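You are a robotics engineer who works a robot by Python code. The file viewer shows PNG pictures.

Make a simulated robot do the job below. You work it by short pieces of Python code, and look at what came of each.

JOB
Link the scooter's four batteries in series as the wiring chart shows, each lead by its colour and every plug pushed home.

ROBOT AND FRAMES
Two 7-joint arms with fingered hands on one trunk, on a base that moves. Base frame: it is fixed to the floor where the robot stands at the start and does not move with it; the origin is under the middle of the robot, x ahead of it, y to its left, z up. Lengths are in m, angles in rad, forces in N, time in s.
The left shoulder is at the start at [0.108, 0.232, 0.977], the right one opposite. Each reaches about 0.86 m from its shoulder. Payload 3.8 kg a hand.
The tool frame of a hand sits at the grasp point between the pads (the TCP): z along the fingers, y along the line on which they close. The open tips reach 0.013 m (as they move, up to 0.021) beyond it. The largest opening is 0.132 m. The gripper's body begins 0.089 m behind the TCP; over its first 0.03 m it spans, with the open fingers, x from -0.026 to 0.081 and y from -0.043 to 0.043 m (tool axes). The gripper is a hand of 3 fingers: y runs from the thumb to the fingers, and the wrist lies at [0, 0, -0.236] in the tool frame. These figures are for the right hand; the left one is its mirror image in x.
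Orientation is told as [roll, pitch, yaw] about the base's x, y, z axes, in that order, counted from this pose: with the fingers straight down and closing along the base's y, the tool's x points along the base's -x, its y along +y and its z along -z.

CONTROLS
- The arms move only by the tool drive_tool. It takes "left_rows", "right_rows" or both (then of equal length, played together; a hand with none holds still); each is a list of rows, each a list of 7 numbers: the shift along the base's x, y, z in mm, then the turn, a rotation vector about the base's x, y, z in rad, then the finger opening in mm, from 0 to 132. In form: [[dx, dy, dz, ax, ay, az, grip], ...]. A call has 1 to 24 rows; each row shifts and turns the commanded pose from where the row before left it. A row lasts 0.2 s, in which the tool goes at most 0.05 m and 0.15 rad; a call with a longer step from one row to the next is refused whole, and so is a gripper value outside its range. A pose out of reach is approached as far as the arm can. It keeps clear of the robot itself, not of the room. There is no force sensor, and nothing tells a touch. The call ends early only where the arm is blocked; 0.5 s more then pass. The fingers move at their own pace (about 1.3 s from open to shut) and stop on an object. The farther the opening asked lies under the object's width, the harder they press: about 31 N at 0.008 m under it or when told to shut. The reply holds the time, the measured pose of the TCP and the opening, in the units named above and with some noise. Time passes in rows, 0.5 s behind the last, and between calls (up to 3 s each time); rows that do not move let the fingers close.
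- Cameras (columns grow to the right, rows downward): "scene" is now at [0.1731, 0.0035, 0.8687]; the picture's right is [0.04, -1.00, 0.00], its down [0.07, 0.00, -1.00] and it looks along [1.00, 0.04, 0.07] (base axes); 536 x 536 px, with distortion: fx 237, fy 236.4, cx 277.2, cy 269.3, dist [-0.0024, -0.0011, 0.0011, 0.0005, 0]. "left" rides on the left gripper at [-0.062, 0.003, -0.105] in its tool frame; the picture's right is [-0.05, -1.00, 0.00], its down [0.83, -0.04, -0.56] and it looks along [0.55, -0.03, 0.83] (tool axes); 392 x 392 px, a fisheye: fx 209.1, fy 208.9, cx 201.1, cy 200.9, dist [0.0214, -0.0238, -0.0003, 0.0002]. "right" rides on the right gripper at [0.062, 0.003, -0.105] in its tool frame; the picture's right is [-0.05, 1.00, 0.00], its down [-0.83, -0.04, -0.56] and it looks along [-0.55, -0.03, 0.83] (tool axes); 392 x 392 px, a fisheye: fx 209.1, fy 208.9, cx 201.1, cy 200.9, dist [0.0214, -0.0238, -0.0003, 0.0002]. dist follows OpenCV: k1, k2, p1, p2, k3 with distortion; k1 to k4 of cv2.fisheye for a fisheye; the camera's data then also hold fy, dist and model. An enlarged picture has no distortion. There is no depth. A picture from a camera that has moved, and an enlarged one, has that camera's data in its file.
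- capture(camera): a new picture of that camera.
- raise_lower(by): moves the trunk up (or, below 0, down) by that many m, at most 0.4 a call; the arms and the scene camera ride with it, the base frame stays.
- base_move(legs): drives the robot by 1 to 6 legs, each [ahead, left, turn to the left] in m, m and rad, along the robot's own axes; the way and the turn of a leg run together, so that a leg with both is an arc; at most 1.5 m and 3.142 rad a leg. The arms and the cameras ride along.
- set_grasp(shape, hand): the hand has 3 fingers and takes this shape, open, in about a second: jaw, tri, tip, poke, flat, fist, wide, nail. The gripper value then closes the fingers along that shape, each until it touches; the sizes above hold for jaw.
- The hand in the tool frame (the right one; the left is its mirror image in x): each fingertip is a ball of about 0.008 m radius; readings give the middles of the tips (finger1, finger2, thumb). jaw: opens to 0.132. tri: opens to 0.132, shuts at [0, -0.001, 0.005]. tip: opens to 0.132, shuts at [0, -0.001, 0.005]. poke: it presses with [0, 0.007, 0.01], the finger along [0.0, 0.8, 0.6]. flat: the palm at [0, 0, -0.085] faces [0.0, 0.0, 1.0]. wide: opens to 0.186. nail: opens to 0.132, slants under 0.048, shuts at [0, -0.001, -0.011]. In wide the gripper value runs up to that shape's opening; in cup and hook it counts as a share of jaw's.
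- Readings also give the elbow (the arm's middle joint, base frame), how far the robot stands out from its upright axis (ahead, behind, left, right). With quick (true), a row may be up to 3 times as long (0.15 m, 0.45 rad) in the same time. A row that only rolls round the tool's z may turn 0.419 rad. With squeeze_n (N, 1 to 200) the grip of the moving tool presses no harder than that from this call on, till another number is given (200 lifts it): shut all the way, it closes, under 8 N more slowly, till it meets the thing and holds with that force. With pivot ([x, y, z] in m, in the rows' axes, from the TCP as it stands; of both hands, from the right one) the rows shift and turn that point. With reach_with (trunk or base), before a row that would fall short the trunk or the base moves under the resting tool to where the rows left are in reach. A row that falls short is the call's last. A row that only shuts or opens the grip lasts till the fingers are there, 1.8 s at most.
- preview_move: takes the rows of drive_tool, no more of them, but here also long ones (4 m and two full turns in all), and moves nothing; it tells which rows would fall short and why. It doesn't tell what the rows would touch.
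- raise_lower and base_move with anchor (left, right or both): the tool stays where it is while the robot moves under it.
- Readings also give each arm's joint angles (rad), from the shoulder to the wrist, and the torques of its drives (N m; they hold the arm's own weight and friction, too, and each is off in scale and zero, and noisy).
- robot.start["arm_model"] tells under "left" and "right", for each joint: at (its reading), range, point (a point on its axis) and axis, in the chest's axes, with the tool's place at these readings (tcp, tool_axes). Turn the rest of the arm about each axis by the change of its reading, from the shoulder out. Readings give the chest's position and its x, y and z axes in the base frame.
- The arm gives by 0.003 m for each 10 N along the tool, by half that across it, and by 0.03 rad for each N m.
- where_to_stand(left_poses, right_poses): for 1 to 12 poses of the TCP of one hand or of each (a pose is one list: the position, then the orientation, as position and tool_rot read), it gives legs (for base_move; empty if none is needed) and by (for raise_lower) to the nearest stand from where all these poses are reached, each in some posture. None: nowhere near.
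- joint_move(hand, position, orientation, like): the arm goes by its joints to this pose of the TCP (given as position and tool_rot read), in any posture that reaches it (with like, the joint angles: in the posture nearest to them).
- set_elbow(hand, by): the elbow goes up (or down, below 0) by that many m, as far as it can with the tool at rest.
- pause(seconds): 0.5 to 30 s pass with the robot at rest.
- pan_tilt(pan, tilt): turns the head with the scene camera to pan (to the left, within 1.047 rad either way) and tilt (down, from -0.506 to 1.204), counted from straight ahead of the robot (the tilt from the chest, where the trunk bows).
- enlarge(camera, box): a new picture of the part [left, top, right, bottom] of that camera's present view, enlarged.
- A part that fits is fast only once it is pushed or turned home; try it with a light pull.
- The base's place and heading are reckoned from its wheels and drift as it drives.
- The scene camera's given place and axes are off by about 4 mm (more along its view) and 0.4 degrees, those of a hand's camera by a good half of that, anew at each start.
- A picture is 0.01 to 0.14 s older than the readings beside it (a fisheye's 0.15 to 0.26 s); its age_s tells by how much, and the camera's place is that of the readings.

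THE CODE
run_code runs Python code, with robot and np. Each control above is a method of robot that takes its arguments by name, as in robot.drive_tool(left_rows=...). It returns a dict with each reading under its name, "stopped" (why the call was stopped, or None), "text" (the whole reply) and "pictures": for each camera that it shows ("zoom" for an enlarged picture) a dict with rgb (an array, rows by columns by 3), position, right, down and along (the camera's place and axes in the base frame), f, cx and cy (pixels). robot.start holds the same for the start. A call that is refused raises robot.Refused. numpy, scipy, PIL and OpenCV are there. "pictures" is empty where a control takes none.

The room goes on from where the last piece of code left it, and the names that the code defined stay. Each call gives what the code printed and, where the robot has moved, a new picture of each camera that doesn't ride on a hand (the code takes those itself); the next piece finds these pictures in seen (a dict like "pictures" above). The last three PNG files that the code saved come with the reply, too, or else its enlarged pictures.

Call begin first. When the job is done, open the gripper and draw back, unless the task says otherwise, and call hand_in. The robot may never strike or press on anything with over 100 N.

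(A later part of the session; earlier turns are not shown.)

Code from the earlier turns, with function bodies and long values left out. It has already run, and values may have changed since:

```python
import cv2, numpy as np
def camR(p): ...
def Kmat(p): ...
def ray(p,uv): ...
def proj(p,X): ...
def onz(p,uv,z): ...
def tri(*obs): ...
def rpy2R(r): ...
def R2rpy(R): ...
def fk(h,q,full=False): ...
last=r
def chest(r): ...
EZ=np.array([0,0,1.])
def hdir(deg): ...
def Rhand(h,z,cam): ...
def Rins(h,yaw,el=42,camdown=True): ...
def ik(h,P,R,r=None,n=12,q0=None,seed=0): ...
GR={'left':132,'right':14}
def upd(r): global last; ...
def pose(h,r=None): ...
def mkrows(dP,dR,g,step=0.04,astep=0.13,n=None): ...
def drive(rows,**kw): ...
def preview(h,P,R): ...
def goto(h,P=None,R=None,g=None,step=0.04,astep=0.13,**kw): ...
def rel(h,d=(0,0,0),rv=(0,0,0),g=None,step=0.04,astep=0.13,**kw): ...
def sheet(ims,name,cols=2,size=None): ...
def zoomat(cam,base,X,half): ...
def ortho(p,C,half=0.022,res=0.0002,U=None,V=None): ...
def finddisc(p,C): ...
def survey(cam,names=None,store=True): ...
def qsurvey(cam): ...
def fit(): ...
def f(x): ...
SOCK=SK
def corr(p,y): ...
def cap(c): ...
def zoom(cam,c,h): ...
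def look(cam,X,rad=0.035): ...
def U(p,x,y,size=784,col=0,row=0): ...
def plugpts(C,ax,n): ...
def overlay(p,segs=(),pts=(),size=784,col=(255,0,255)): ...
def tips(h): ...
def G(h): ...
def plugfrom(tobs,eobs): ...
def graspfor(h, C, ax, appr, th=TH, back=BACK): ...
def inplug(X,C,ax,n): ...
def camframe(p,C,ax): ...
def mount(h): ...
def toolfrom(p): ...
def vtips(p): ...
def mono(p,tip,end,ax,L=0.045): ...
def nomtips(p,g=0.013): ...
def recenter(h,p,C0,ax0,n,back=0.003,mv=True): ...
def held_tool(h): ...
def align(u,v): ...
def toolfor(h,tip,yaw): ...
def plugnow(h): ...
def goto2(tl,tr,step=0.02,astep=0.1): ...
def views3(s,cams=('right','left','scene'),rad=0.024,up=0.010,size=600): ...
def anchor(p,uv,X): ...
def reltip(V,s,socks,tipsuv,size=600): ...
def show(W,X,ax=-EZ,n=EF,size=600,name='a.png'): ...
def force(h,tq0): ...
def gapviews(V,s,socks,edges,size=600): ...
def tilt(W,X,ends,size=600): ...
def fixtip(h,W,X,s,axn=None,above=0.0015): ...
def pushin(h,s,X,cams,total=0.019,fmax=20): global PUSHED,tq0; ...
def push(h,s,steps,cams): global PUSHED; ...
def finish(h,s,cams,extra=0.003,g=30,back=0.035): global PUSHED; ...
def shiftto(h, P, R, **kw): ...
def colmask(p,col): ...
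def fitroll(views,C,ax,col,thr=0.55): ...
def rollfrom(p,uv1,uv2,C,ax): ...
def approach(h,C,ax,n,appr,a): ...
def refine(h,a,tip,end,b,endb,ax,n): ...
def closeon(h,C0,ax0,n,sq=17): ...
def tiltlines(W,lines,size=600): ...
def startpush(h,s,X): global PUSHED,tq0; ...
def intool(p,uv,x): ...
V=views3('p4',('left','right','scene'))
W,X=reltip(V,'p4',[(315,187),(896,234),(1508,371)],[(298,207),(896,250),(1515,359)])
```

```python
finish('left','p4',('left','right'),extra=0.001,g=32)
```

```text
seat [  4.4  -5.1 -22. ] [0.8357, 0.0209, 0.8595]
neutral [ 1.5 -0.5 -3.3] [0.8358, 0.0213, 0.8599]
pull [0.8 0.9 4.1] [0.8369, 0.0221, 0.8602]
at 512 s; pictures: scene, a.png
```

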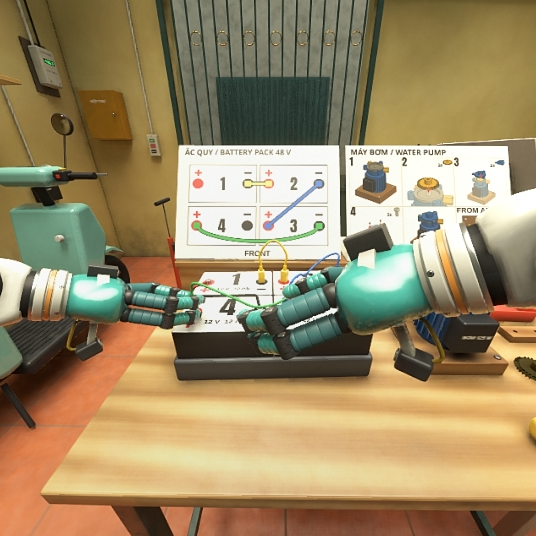

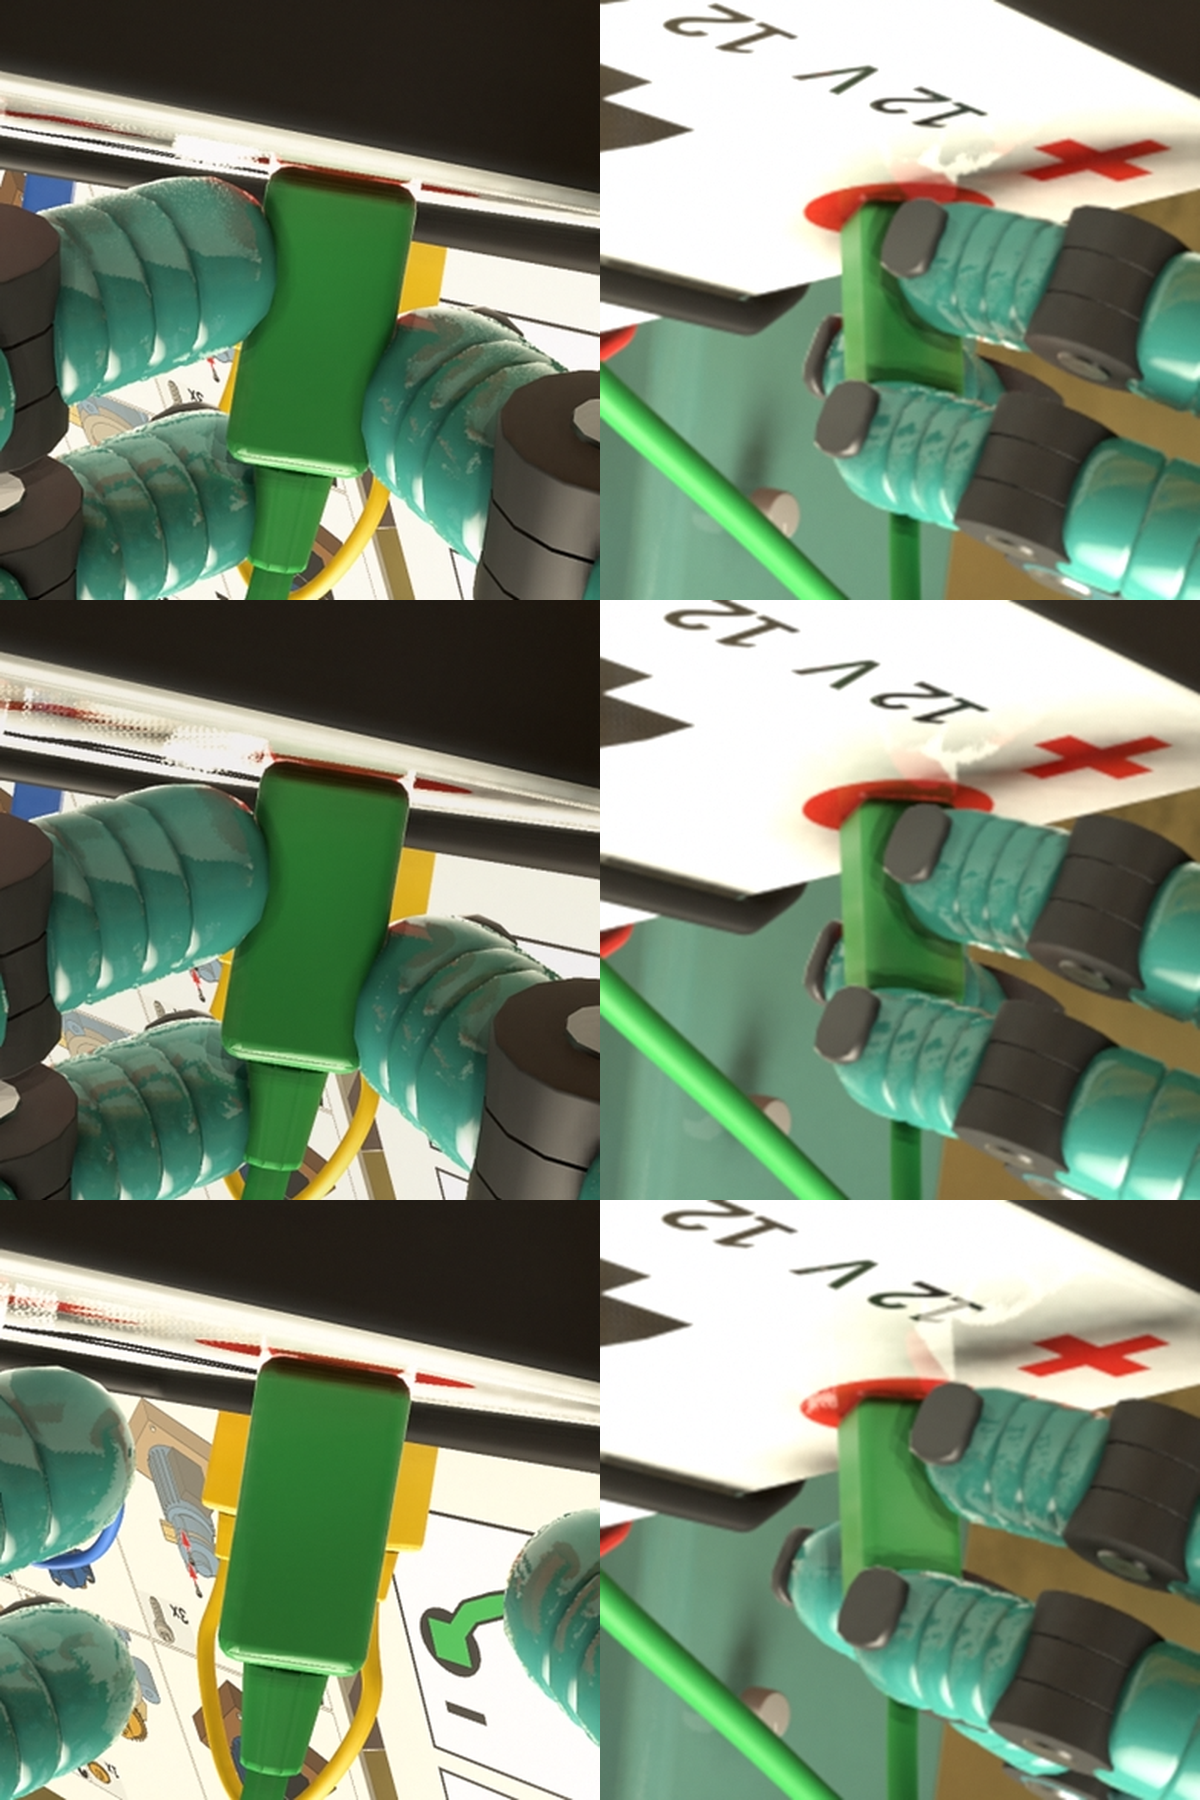

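```python
P,T=pose('left'); rel('left',-0.035*T[:,2]+EZ*0.005,step=0.008); rel('left',[-0.03,0.02,0.07],step=0.015)
P,T=pose('right'); print(P,T); rel('right',-0.04*T[:,2]+EZ*0.02,step=0.015)
print(pose('left'),pose('right'))
```

```text
[ 0.7208 -0.1062  0.9213] [[-0.3069 -0.7929  0.5264]
 [-0.3972  0.6093  0.6863]
 [-0.8649  0.0015 -0.5019]]
(array([0.789 , 0.0691, 0.9489]), array([[ 0.3043, -0.844 ,  0.4416],
       [-0.2873, -0.5234, -0.8022],
       [ 0.9082,  0.1173, -0.4017]])) (array([ 0.6979, -0.133 ,  0.9609]), array([[-0.3069, -0.7929,  0.5264],
       [-0.3972,  0.6093,  0.6863],
       [-0.8649,  0.0015, -0.5019]]))
at 517 s; pictures: scene
```

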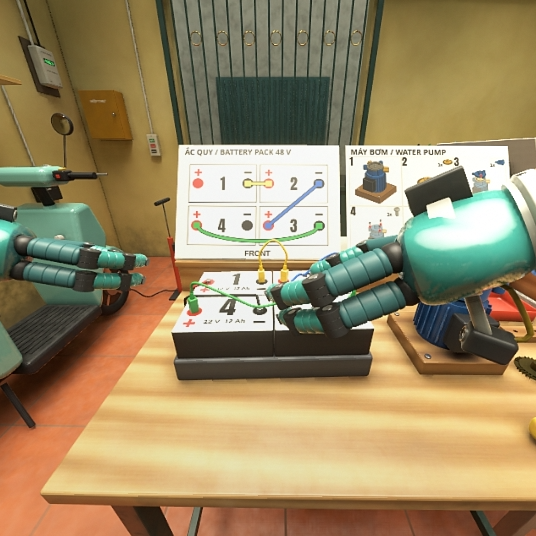

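```python
goto('left',[0.72,0.14,1.02],step=0.025)
goto('right',[0.68,-0.22,1.04],step=0.025)
goto('right',[0.68,-0.30,1.05],step=0.025)
upd(robot.pause(seconds=2))
out=[look('scene',SOCK[s]+EZ*0.015,0.035) for s in ('m1','p2','m2','p4','p3','m3')]
sheet(out,'a.png',cols=3,size=560)
c=np.mean([SOCK[s] for s in SOCK],axis=0)
from PIL import Image
z1=robot.enlarge(camera='scene',box=[160,140,390,370])['pictures']['zoom']['rgb']
z2=robot.enlarge(camera='scene',box=[10,25,90,105])['pictures']['zoom']['rgb']
Image.fromarray(np.hstack([np.array(Image.fromarray(z).resize((900,900),Image.LANCZOS)) for z in (z1,z2)])).save('b.png')
```

```text
left at [0.7199 0.1422 1.012 ] err mm [-0.1  2.2 -8. ] deg [ 0.1 -0.1  0.1] q [ 0.9   1.86 -1.28  2.23  0.35  0.33 -0.44] open 0.0334
right at [ 0.6813 -0.2201  1.0394] err mm [ 1.3 -0.1 -0.6] deg [0. 0. 0.] q [ 1.98  1.55 -2.16  2.42 -0.18 -0.12  0.2 ] open 0.0595
right at [ 0.6802 -0.3004  1.0509] err mm [ 0.2 -0.4  0.9] deg [0.  0.1 0.3] q [ 2.13  1.78 -2.34  2.31 -0.26  0.21  0.18] open 0.0596
at 525 s; pictures: scene, a.png, b.png
```

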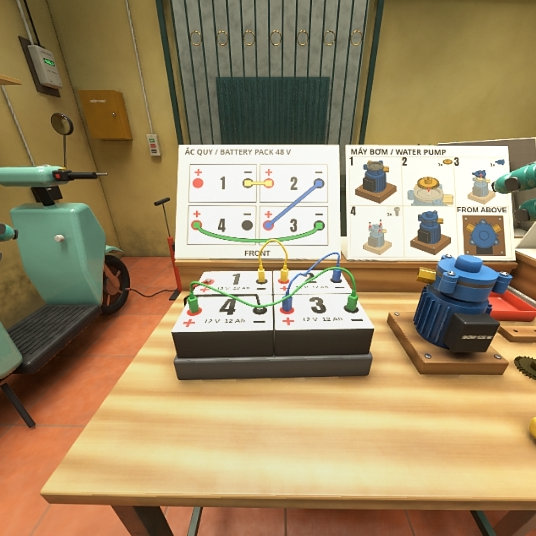

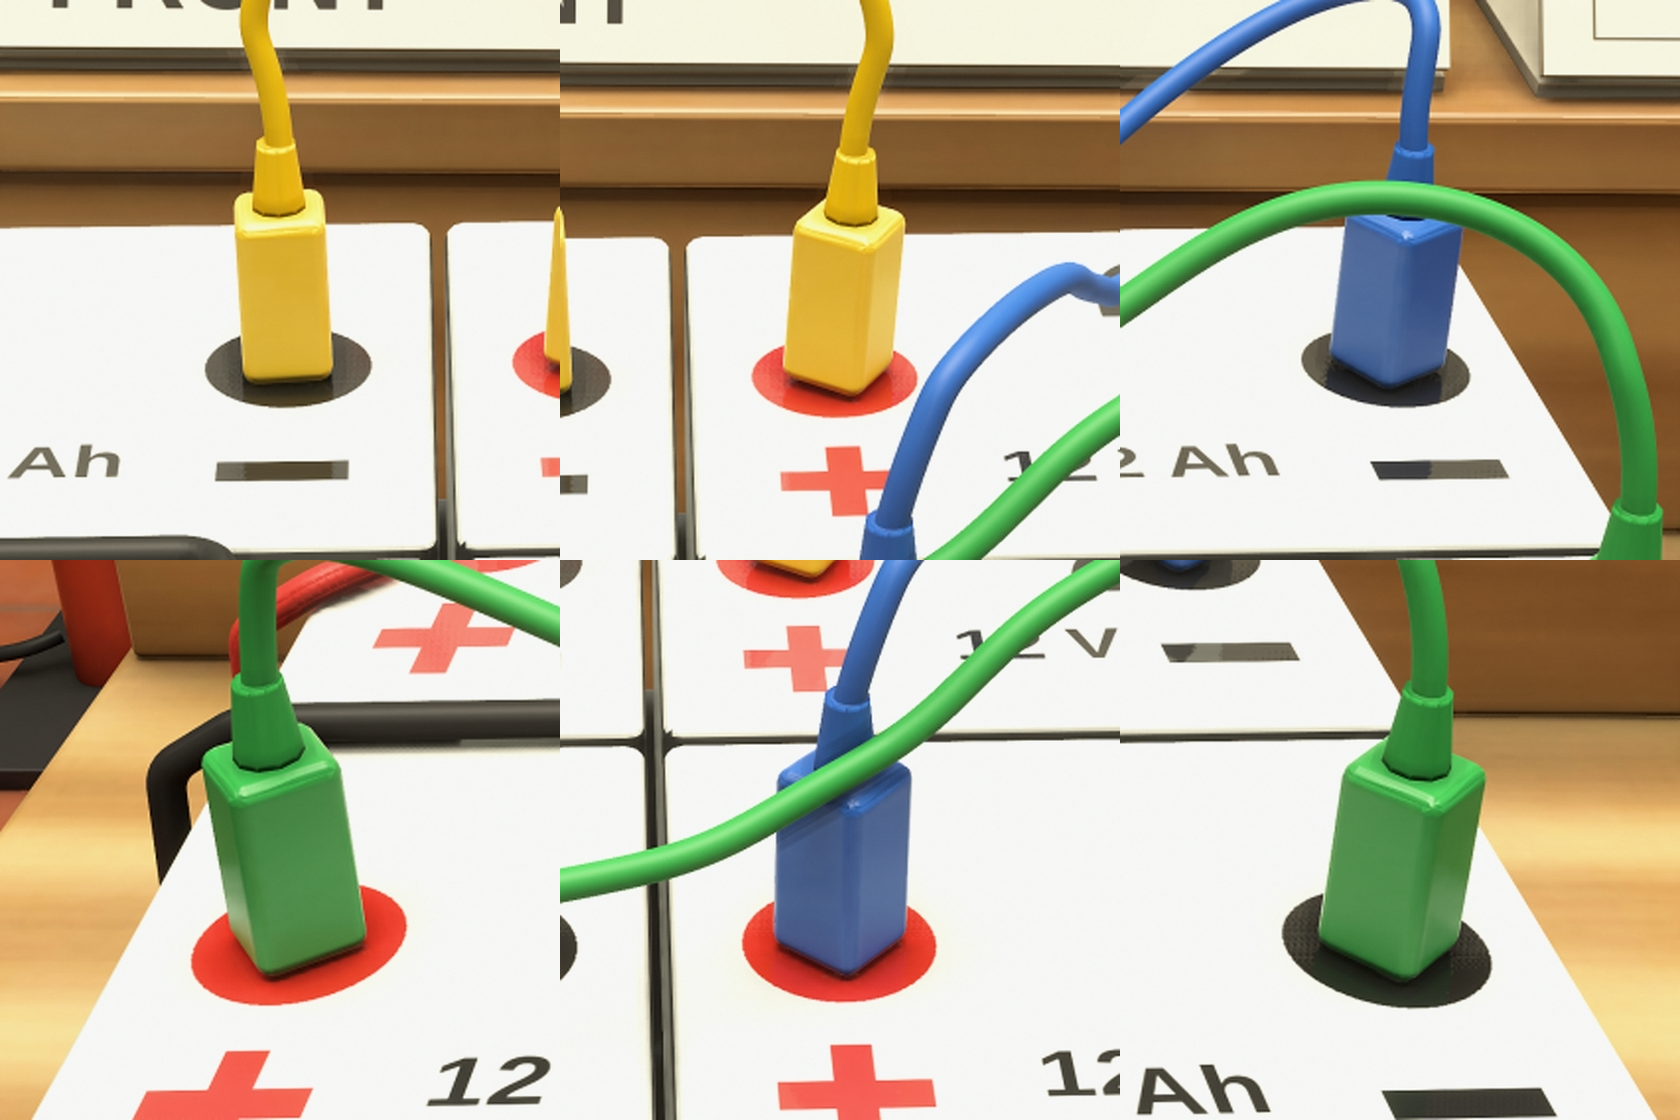

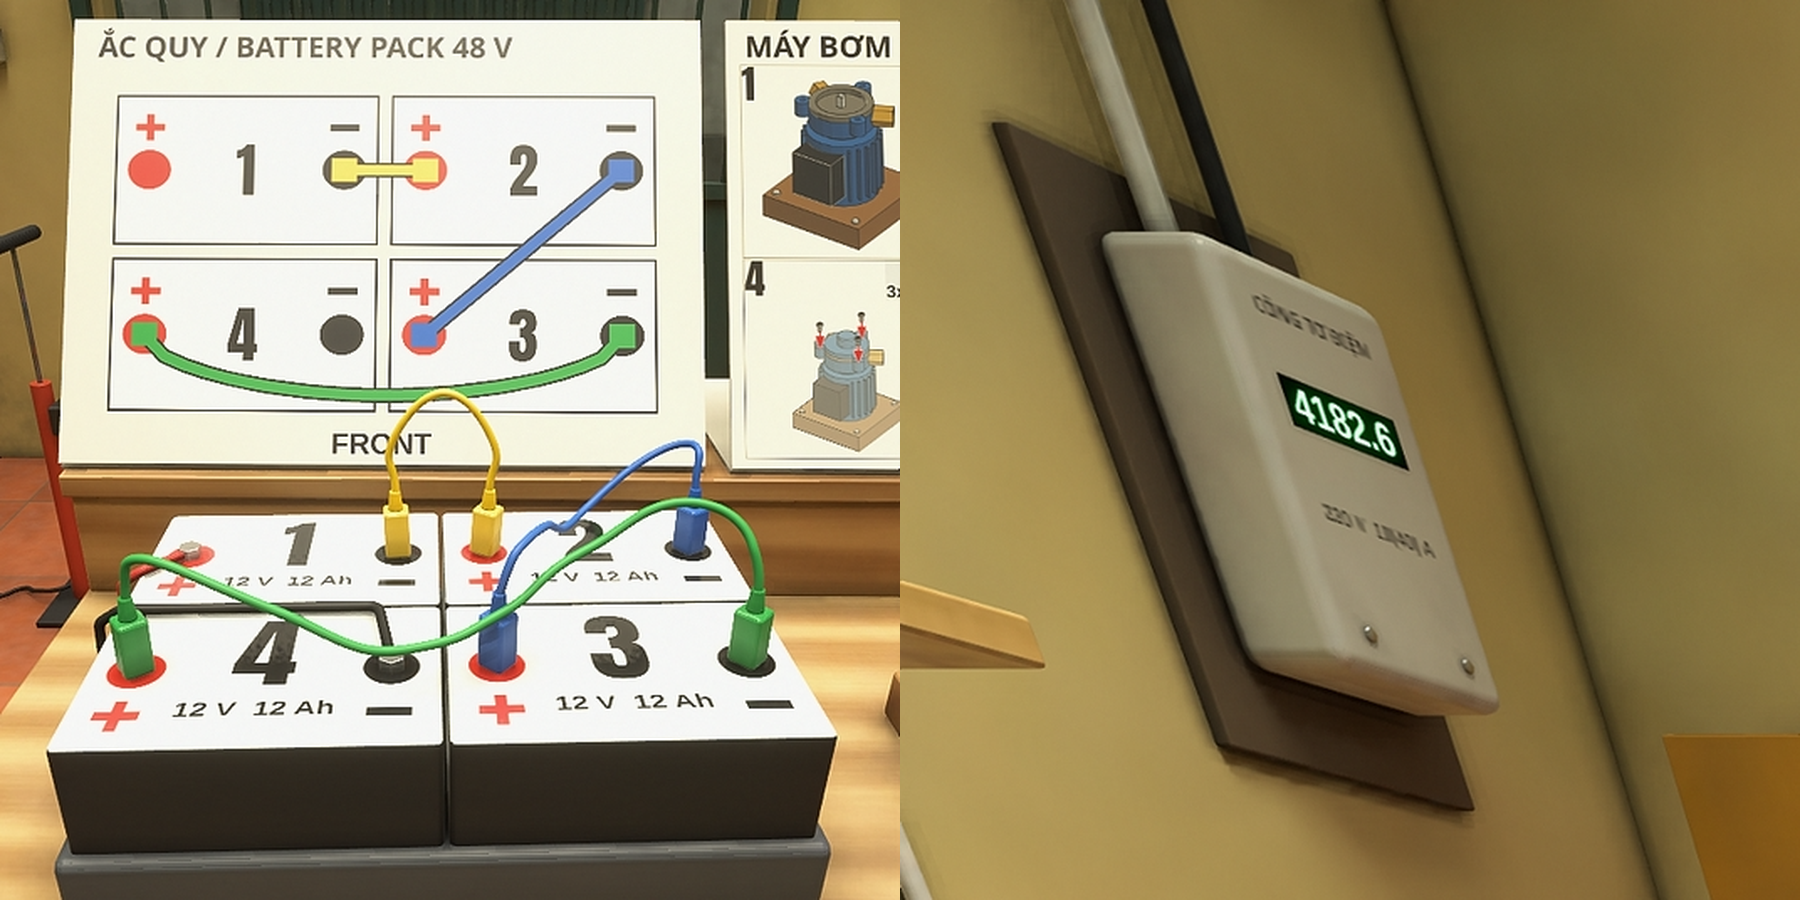

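```python
print({k:v.round(4) for k,v in SOCK.items()})
goto('right',[0.70,-0.16,0.98],step=0.025)
goto('right',[0.725,-0.11,0.868],step=0.02)
upd(robot.pause(seconds=1))
out=[look('right',SOCK[s]+EZ*0.015,0.03) for s in ('m1','p2','m2','p4','p3','m3')]
print(out[0]['position'])
for o in out: o['rgb']=o['rgb'][::-1,::-1].copy()
Image.fromarray(np.vstack([np.hstack([np.array(Image.fromarray(o['rgb']).resize((600,600),Image.LANCZOS)) for o in out[i:i+3]]) for i in (0,3)])).save('a.png')
```

```text
{'m1': array([ 0.9288, -0.0969,  0.8403]), 'p2': array([ 0.9258, -0.1417,  0.8403]), 'p3': array([ 0.8262, -0.135 ,  0.8403]), 'm2': array([ 0.9186, -0.2492,  0.8404]), 'm3': array([ 0.819 , -0.2426,  0.8403]), 'p4': array([0.8365, 0.0173, 0.8403])}
right at [ 0.7001 -0.1589  0.9811] err mm [0.1 1.1 1.1] deg [0. 0. 0.] q [ 1.65  1.26 -1.92  2.35 -0.16 -0.36  0.16] open 0.0596
right at [ 0.7251 -0.1117  0.8666] err mm [ 0.1 -1.7 -1.4] deg [-0.1 -0.  -0. ] q [ 1.34  0.95 -1.81  2.06 -0.36 -0.44  0.18] open 0.0596
[ 0.6487 -0.204   0.8672]
Traceback (most recent call last):
  File "code110", line 7, in <module>
    for o in out: o['rgb']=o['rgb'][::-1,::-1].copy()
                           ~^^^^^^^
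TypeError: 'NoneType' object is not subscriptable
at 530 s; pictures: scene, 1250_zoom.png, 1253_zoom.png, 1255_zoom.png
```

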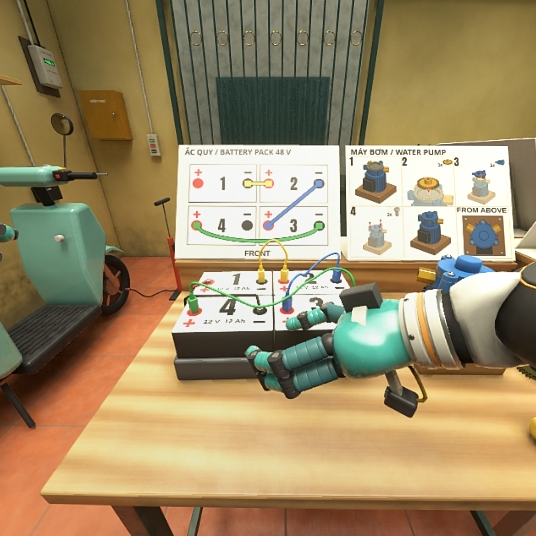

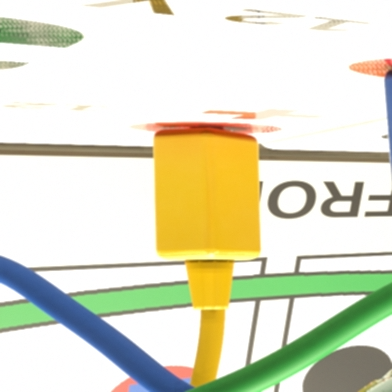

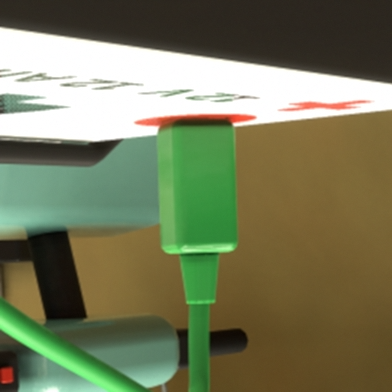

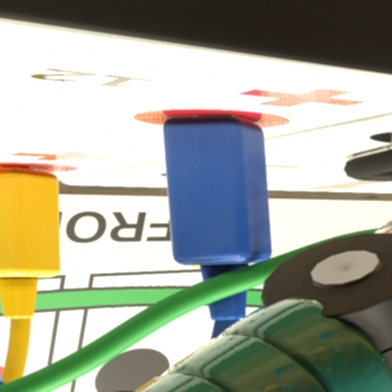

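```python
ims=[]
def flip(o): return np.array(Image.fromarray(o['rgb'][::-1,::-1].copy()).resize((600,600),Image.LANCZOS))
A={}
for s in ('p2','p4','p3'):
    o=look('right',SOCK[s]+EZ*0.015,0.03); A[s]=flip(o)
goto('right',[0.715,-0.19,0.875],Rins('right',25,30),step=0.02,astep=0.08)
upd(robot.pause(seconds=1))
for s in ('m1','m2','m3'):
    o=look('right',SOCK[s]+EZ*0.015,0.03)
    A[s]=flip(o) if o is not None else np.zeros((600,600,3),np.uint8)
Image.fromarray(np.vstack([np.hstack([A[s] for s in r]) for r in (('m1','p2','m2'),('p4','p3','m3'))])).save('a.png')
```

```text
right at [ 0.7143 -0.191   0.875 ] err mm [-0.7 -1.   0. ] deg [ 0.3 -0.1  0.1] q [ 1.21  0.97 -1.77  2.32 -0.24 -1.17  0.24] open 0.0596
at 533 s; pictures: scene, a.png
```

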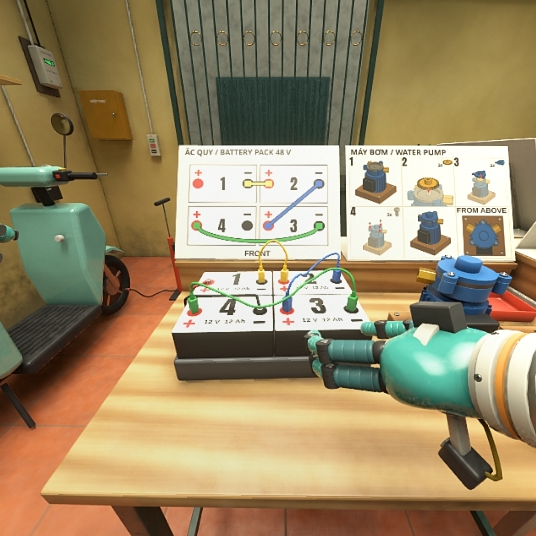

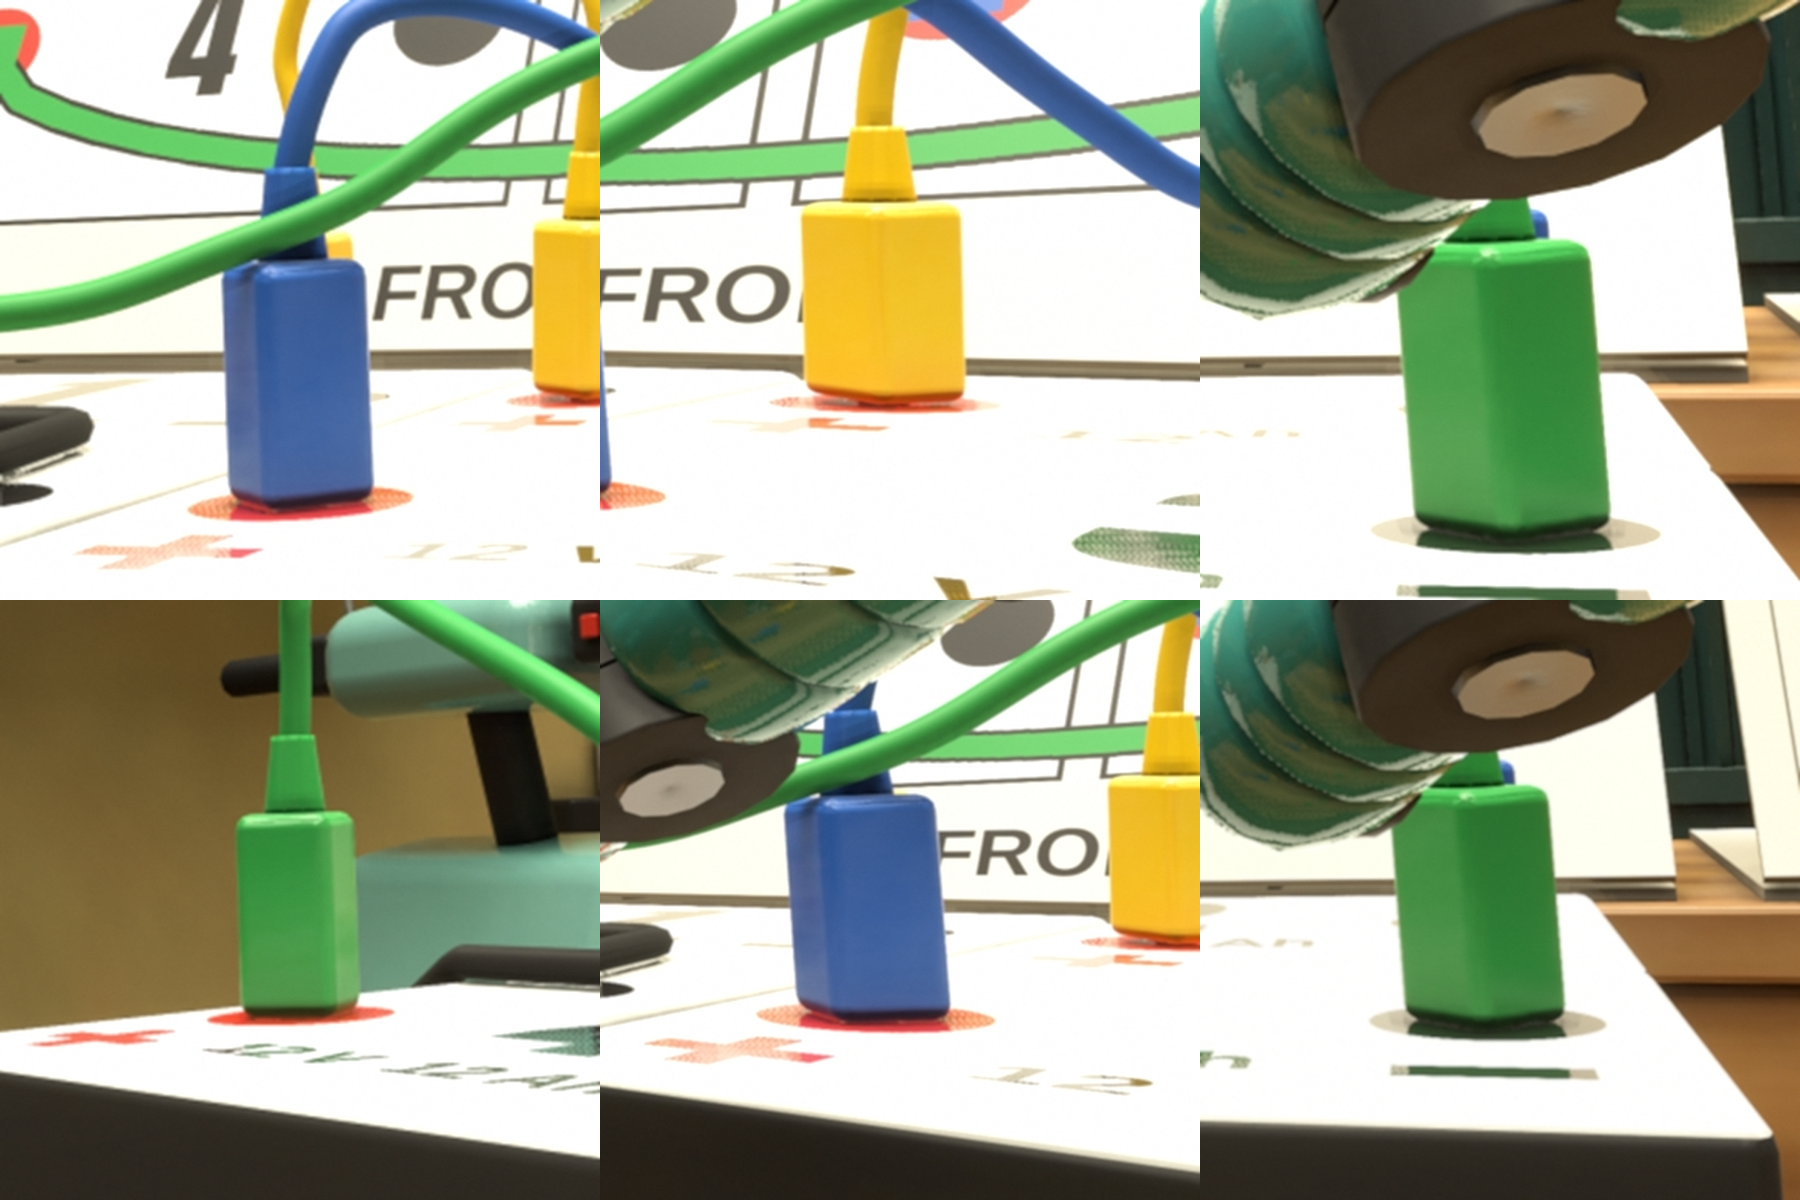

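```python
goto('right',[0.715,-0.10,0.868],Rins('right',15,30),step=0.02,astep=0.08)
upd(robot.pause(seconds=1))
B={}
for s in ('m1','p2','m2'):
    o=look('right',SOCK[s]+EZ*0.015,0.03)
    B[s]=flip(o) if o is not None else np.zeros((600,600,3),np.uint8)
    if o is not None: print(o['position'])
Image.fromarray(np.hstack([B[s] for s in ('m1','p2','m2')])).save('a.png')
```

```text
right at [ 0.7152 -0.0982  0.8697] err mm [0.2 1.8 1.7] deg [ 0.3 -0.1  0.1] q [ 1.18  0.55 -1.66  2.16 -0.1  -1.57  0.22] open 0.0596
[ 0.5944 -0.1149  0.8689]
[ 0.5944 -0.1149  0.8689]
[ 0.5944 -0.1149  0.8689]
at 535 s; pictures: scene, a.png
```

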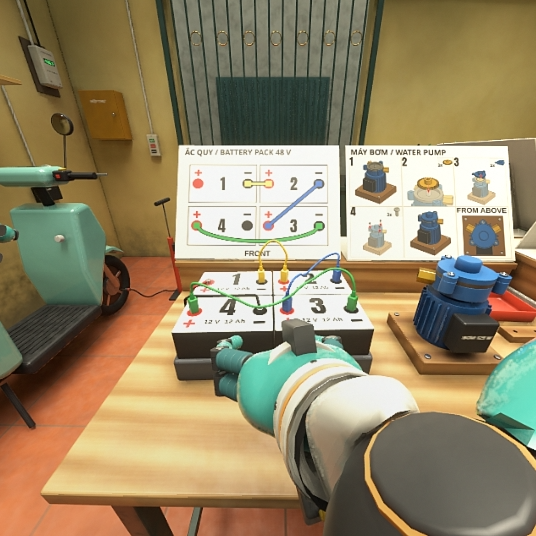

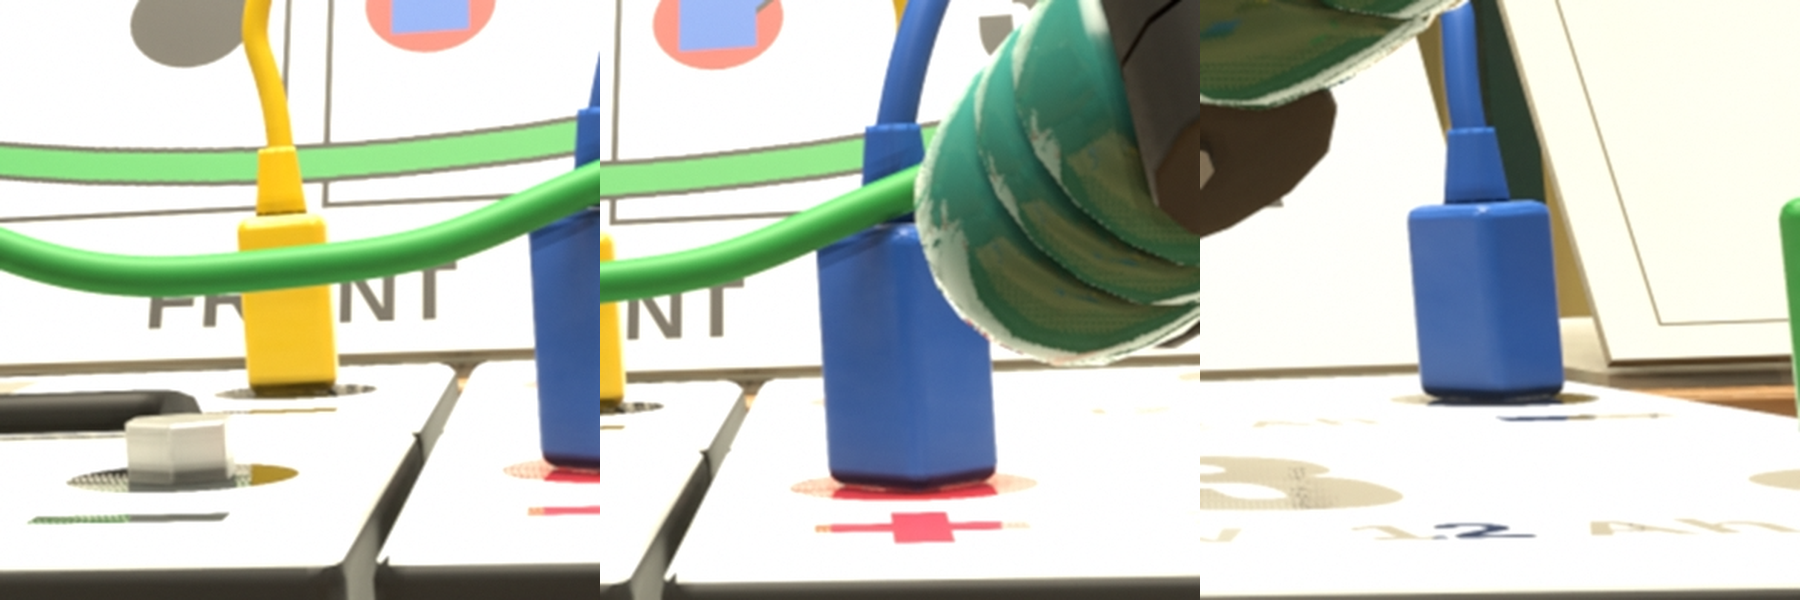

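```python
goto('right',[0.70,-0.18,0.97],Rins('right',45,30),step=0.025,astep=0.1)
goto('right',[0.68,-0.30,1.05],Rins('right',58,30),step=0.025,astep=0.1)
print(pose('left'))
```

```text
right at [ 0.7002 -0.1809  0.9672] err mm [ 0.2 -0.9 -2.8] deg [-0.6 -0.4 -0.5] q [ 1.43  1.26 -1.73  2.46 -0.03 -0.7   0.02] open 0.0596
right at [ 0.6802 -0.3009  1.052 ] err mm [ 0.2 -0.9  2. ] deg [-0.3  0.   0.1] q [ 2.31  1.74 -2.56  2.3   0.    0.2  -0.08] open 0.0596
(array([0.7207, 0.1412, 1.0106]), array([[ 0.3034, -0.8424,  0.4453],
       [-0.287 , -0.5264, -0.8003],
       [ 0.9086,  0.115 , -0.4014]]))
at 540 s; pictures: scene
```

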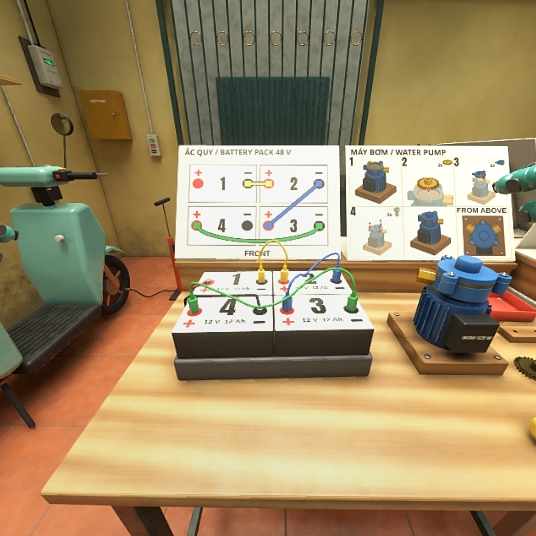

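```python
print(preview('left',[0.73,-0.02,0.93],Rins('left',-42,30))['text'][:300])
goto('left',[0.73,0.06,0.96],Rins('left',-48,28),step=0.025,astep=0.08)
goto('left',[0.735,-0.02,0.91],Rins('left',-42,30),step=0.02,astep=0.08)
goto('left',[0.74,-0.09,0.872],Rins('left',-34,30),step=0.02,astep=0.08,g=70)
upd(robot.pause(seconds=1))
def rect(o,X,k=15,w=40,lo=-6,hi=44):
    d=X-o['position']; d[2]=0; d/=np.linalg.norm(d); r=np.array([d[1],-d[0],0])
    uu,vv=np.meshgrid(np.arange(w*k)/k-w/2,hi-np.arange((hi-lo)*k)/k)
    pts=X+uu.reshape(-1,1)*r/1000+vv.reshape(-1,1)*EZ/1000
    m=proj(o,pts).reshape(uu.shape+(2,)).astype(np.float32)
    im=cv2.remap(o['rgb'],m[...,0],m[...,1],cv2.INTER_CUBIC)
    for z in range(lo,hi):
        y=int((hi-z)*k); cv2.line(im,(0,y),(25 if z%5==0 else 10,y),(255,0,255),1); cv2.line(im,(w*k-(25 if z%5==0 else 10),y),(w*k,y),(255,0,255),1)
    return im
ims=[]
for s in ('m1','p2','p3','m2'):
    o=look('left',SOCK[s]+EZ*0.017,0.03)
    ims.append(rect(o,SOCK[s]) if o is not None else np.zeros((750,600,3),np.uint8))
    if o is not None: print(s,o['position'])
Image.fromarray(np.vstack([np.hstack(ims[:2]),np.hstack(ims[2:])])).save('a.png')
```

```text
every row is in reach
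left fingertips at the last pose, as now bent (base frame): [[0.71, -0.035, 0.918], [0.719, -0.044, 0.939], [0.75, -0.006, 0.928]]
left at [0.7296 0.0597 0.9619] err mm [-0.4 -0.3  1.9] deg [-0.  -0.1  0.3] q [ 0.64  1.52 -0.93  2.35  0.5  -0.27 -0.74] open 0.0334
left at [ 0.7364 -0.019   0.9106] err mm [1.4 1.  0.6] deg [-0.1 -0.1  0. ] q [ 0.63  1.09 -0.95  2.31  0.28 -0.69 -0.7 ] open 0.0334
left at [ 0.7371 -0.091   0.8716] err mm [-2.9 -1.  -0.4] deg [-0.4  0.  -0.3] q [ 0.6   0.72 -1.    2.18  0.02 -0.96 -0.65] open 0.0687
m1 [ 0.6397 -0.0163  0.868 ]
p2 [ 0.6397 -0.0163  0.868 ]
p3 [ 0.6397 -0.0163  0.868 ]
m2 [ 0.6397 -0.0163  0.868 ]
at 546 s; pictures: scene, a.png
```

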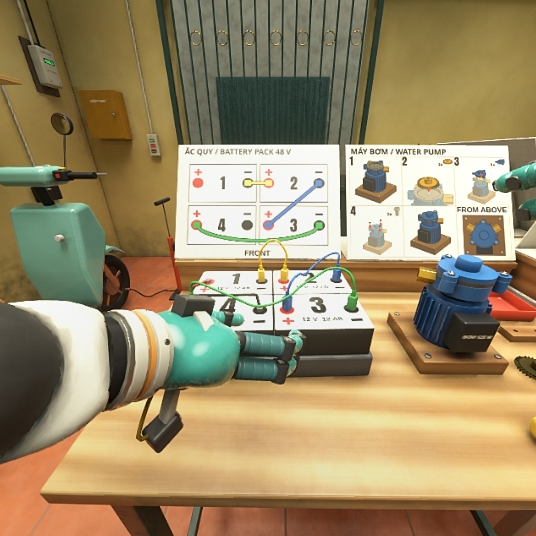

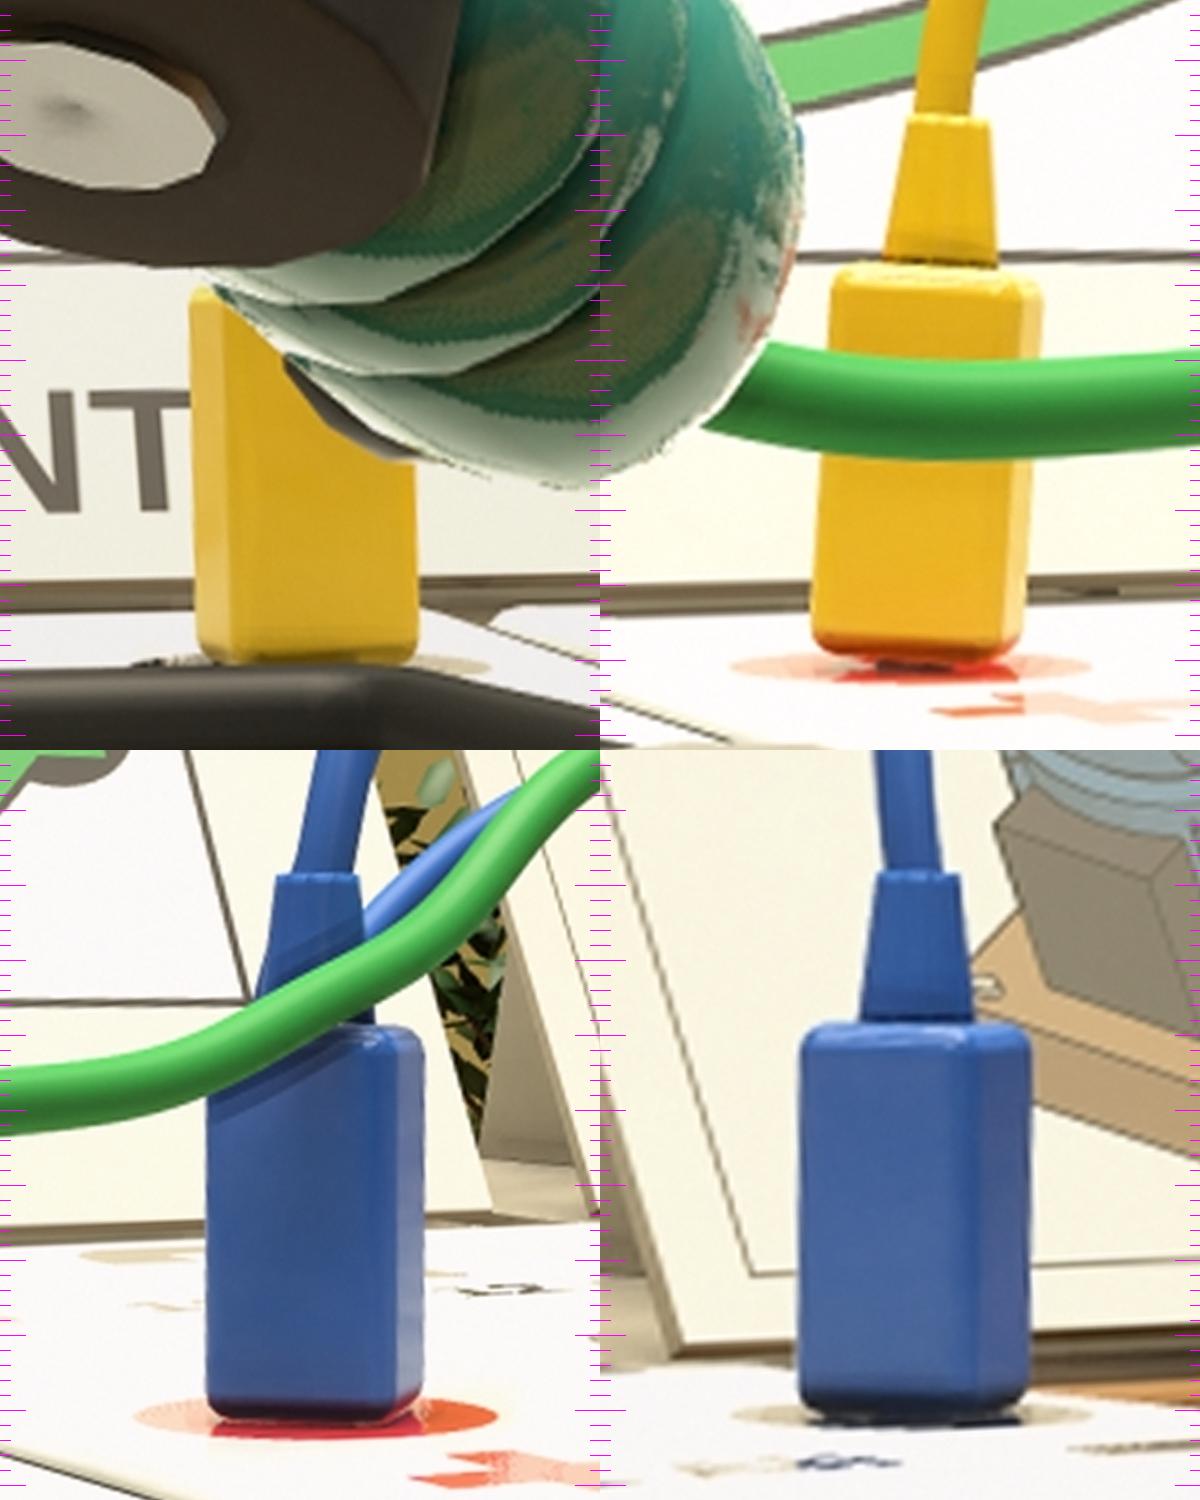

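```python
upd(robot.set_grasp(shape='tip',hand='right')); GR['right']=132
print(last['right_fingertips'],last['right_opening'])
for g in (40,26,13):
    rel('right',g=g); print(g,last['right_fingertips'],last['right_opening'])
pr=cap('right')
rel('right',g=30)
C=np.array([0.88,-0.17,0.885])
a=look('scene',C,0.125); b=look('left',C,0.125)
Image.fromarray(np.hstack([np.array(Image.fromarray(o['rgb']).resize((900,900),Image.LANCZOS)) for o in (a,b)])).save('a.png')
Image.fromarray(pr['rgb']).resize((784,784),Image.LANCZOS).save('b.png')
```

```text
[[0.0117, 0.0729, 0.0052], [-0.0113, 0.0725, 0.0051], [0.0003, -0.073, 0.0056]] 0.1259
40 [[0.0117, 0.0278, 0.004], [-0.0127, 0.0287, 0.005], [0.0, -0.0301, 0.0037]] 0.0396
26 [[0.0119, 0.0206, 0.0057], [-0.012, 0.0188, 0.0049], [0.0, -0.0199, 0.0038]] 0.0241
13 [[0.0118, 0.0064, 0.0019], [-0.0124, 0.0071, 0.0018], [-0.0003, -0.0068, -0.0018]] 0.0114
at 552 s; pictures: scene, a.png, b.png
```

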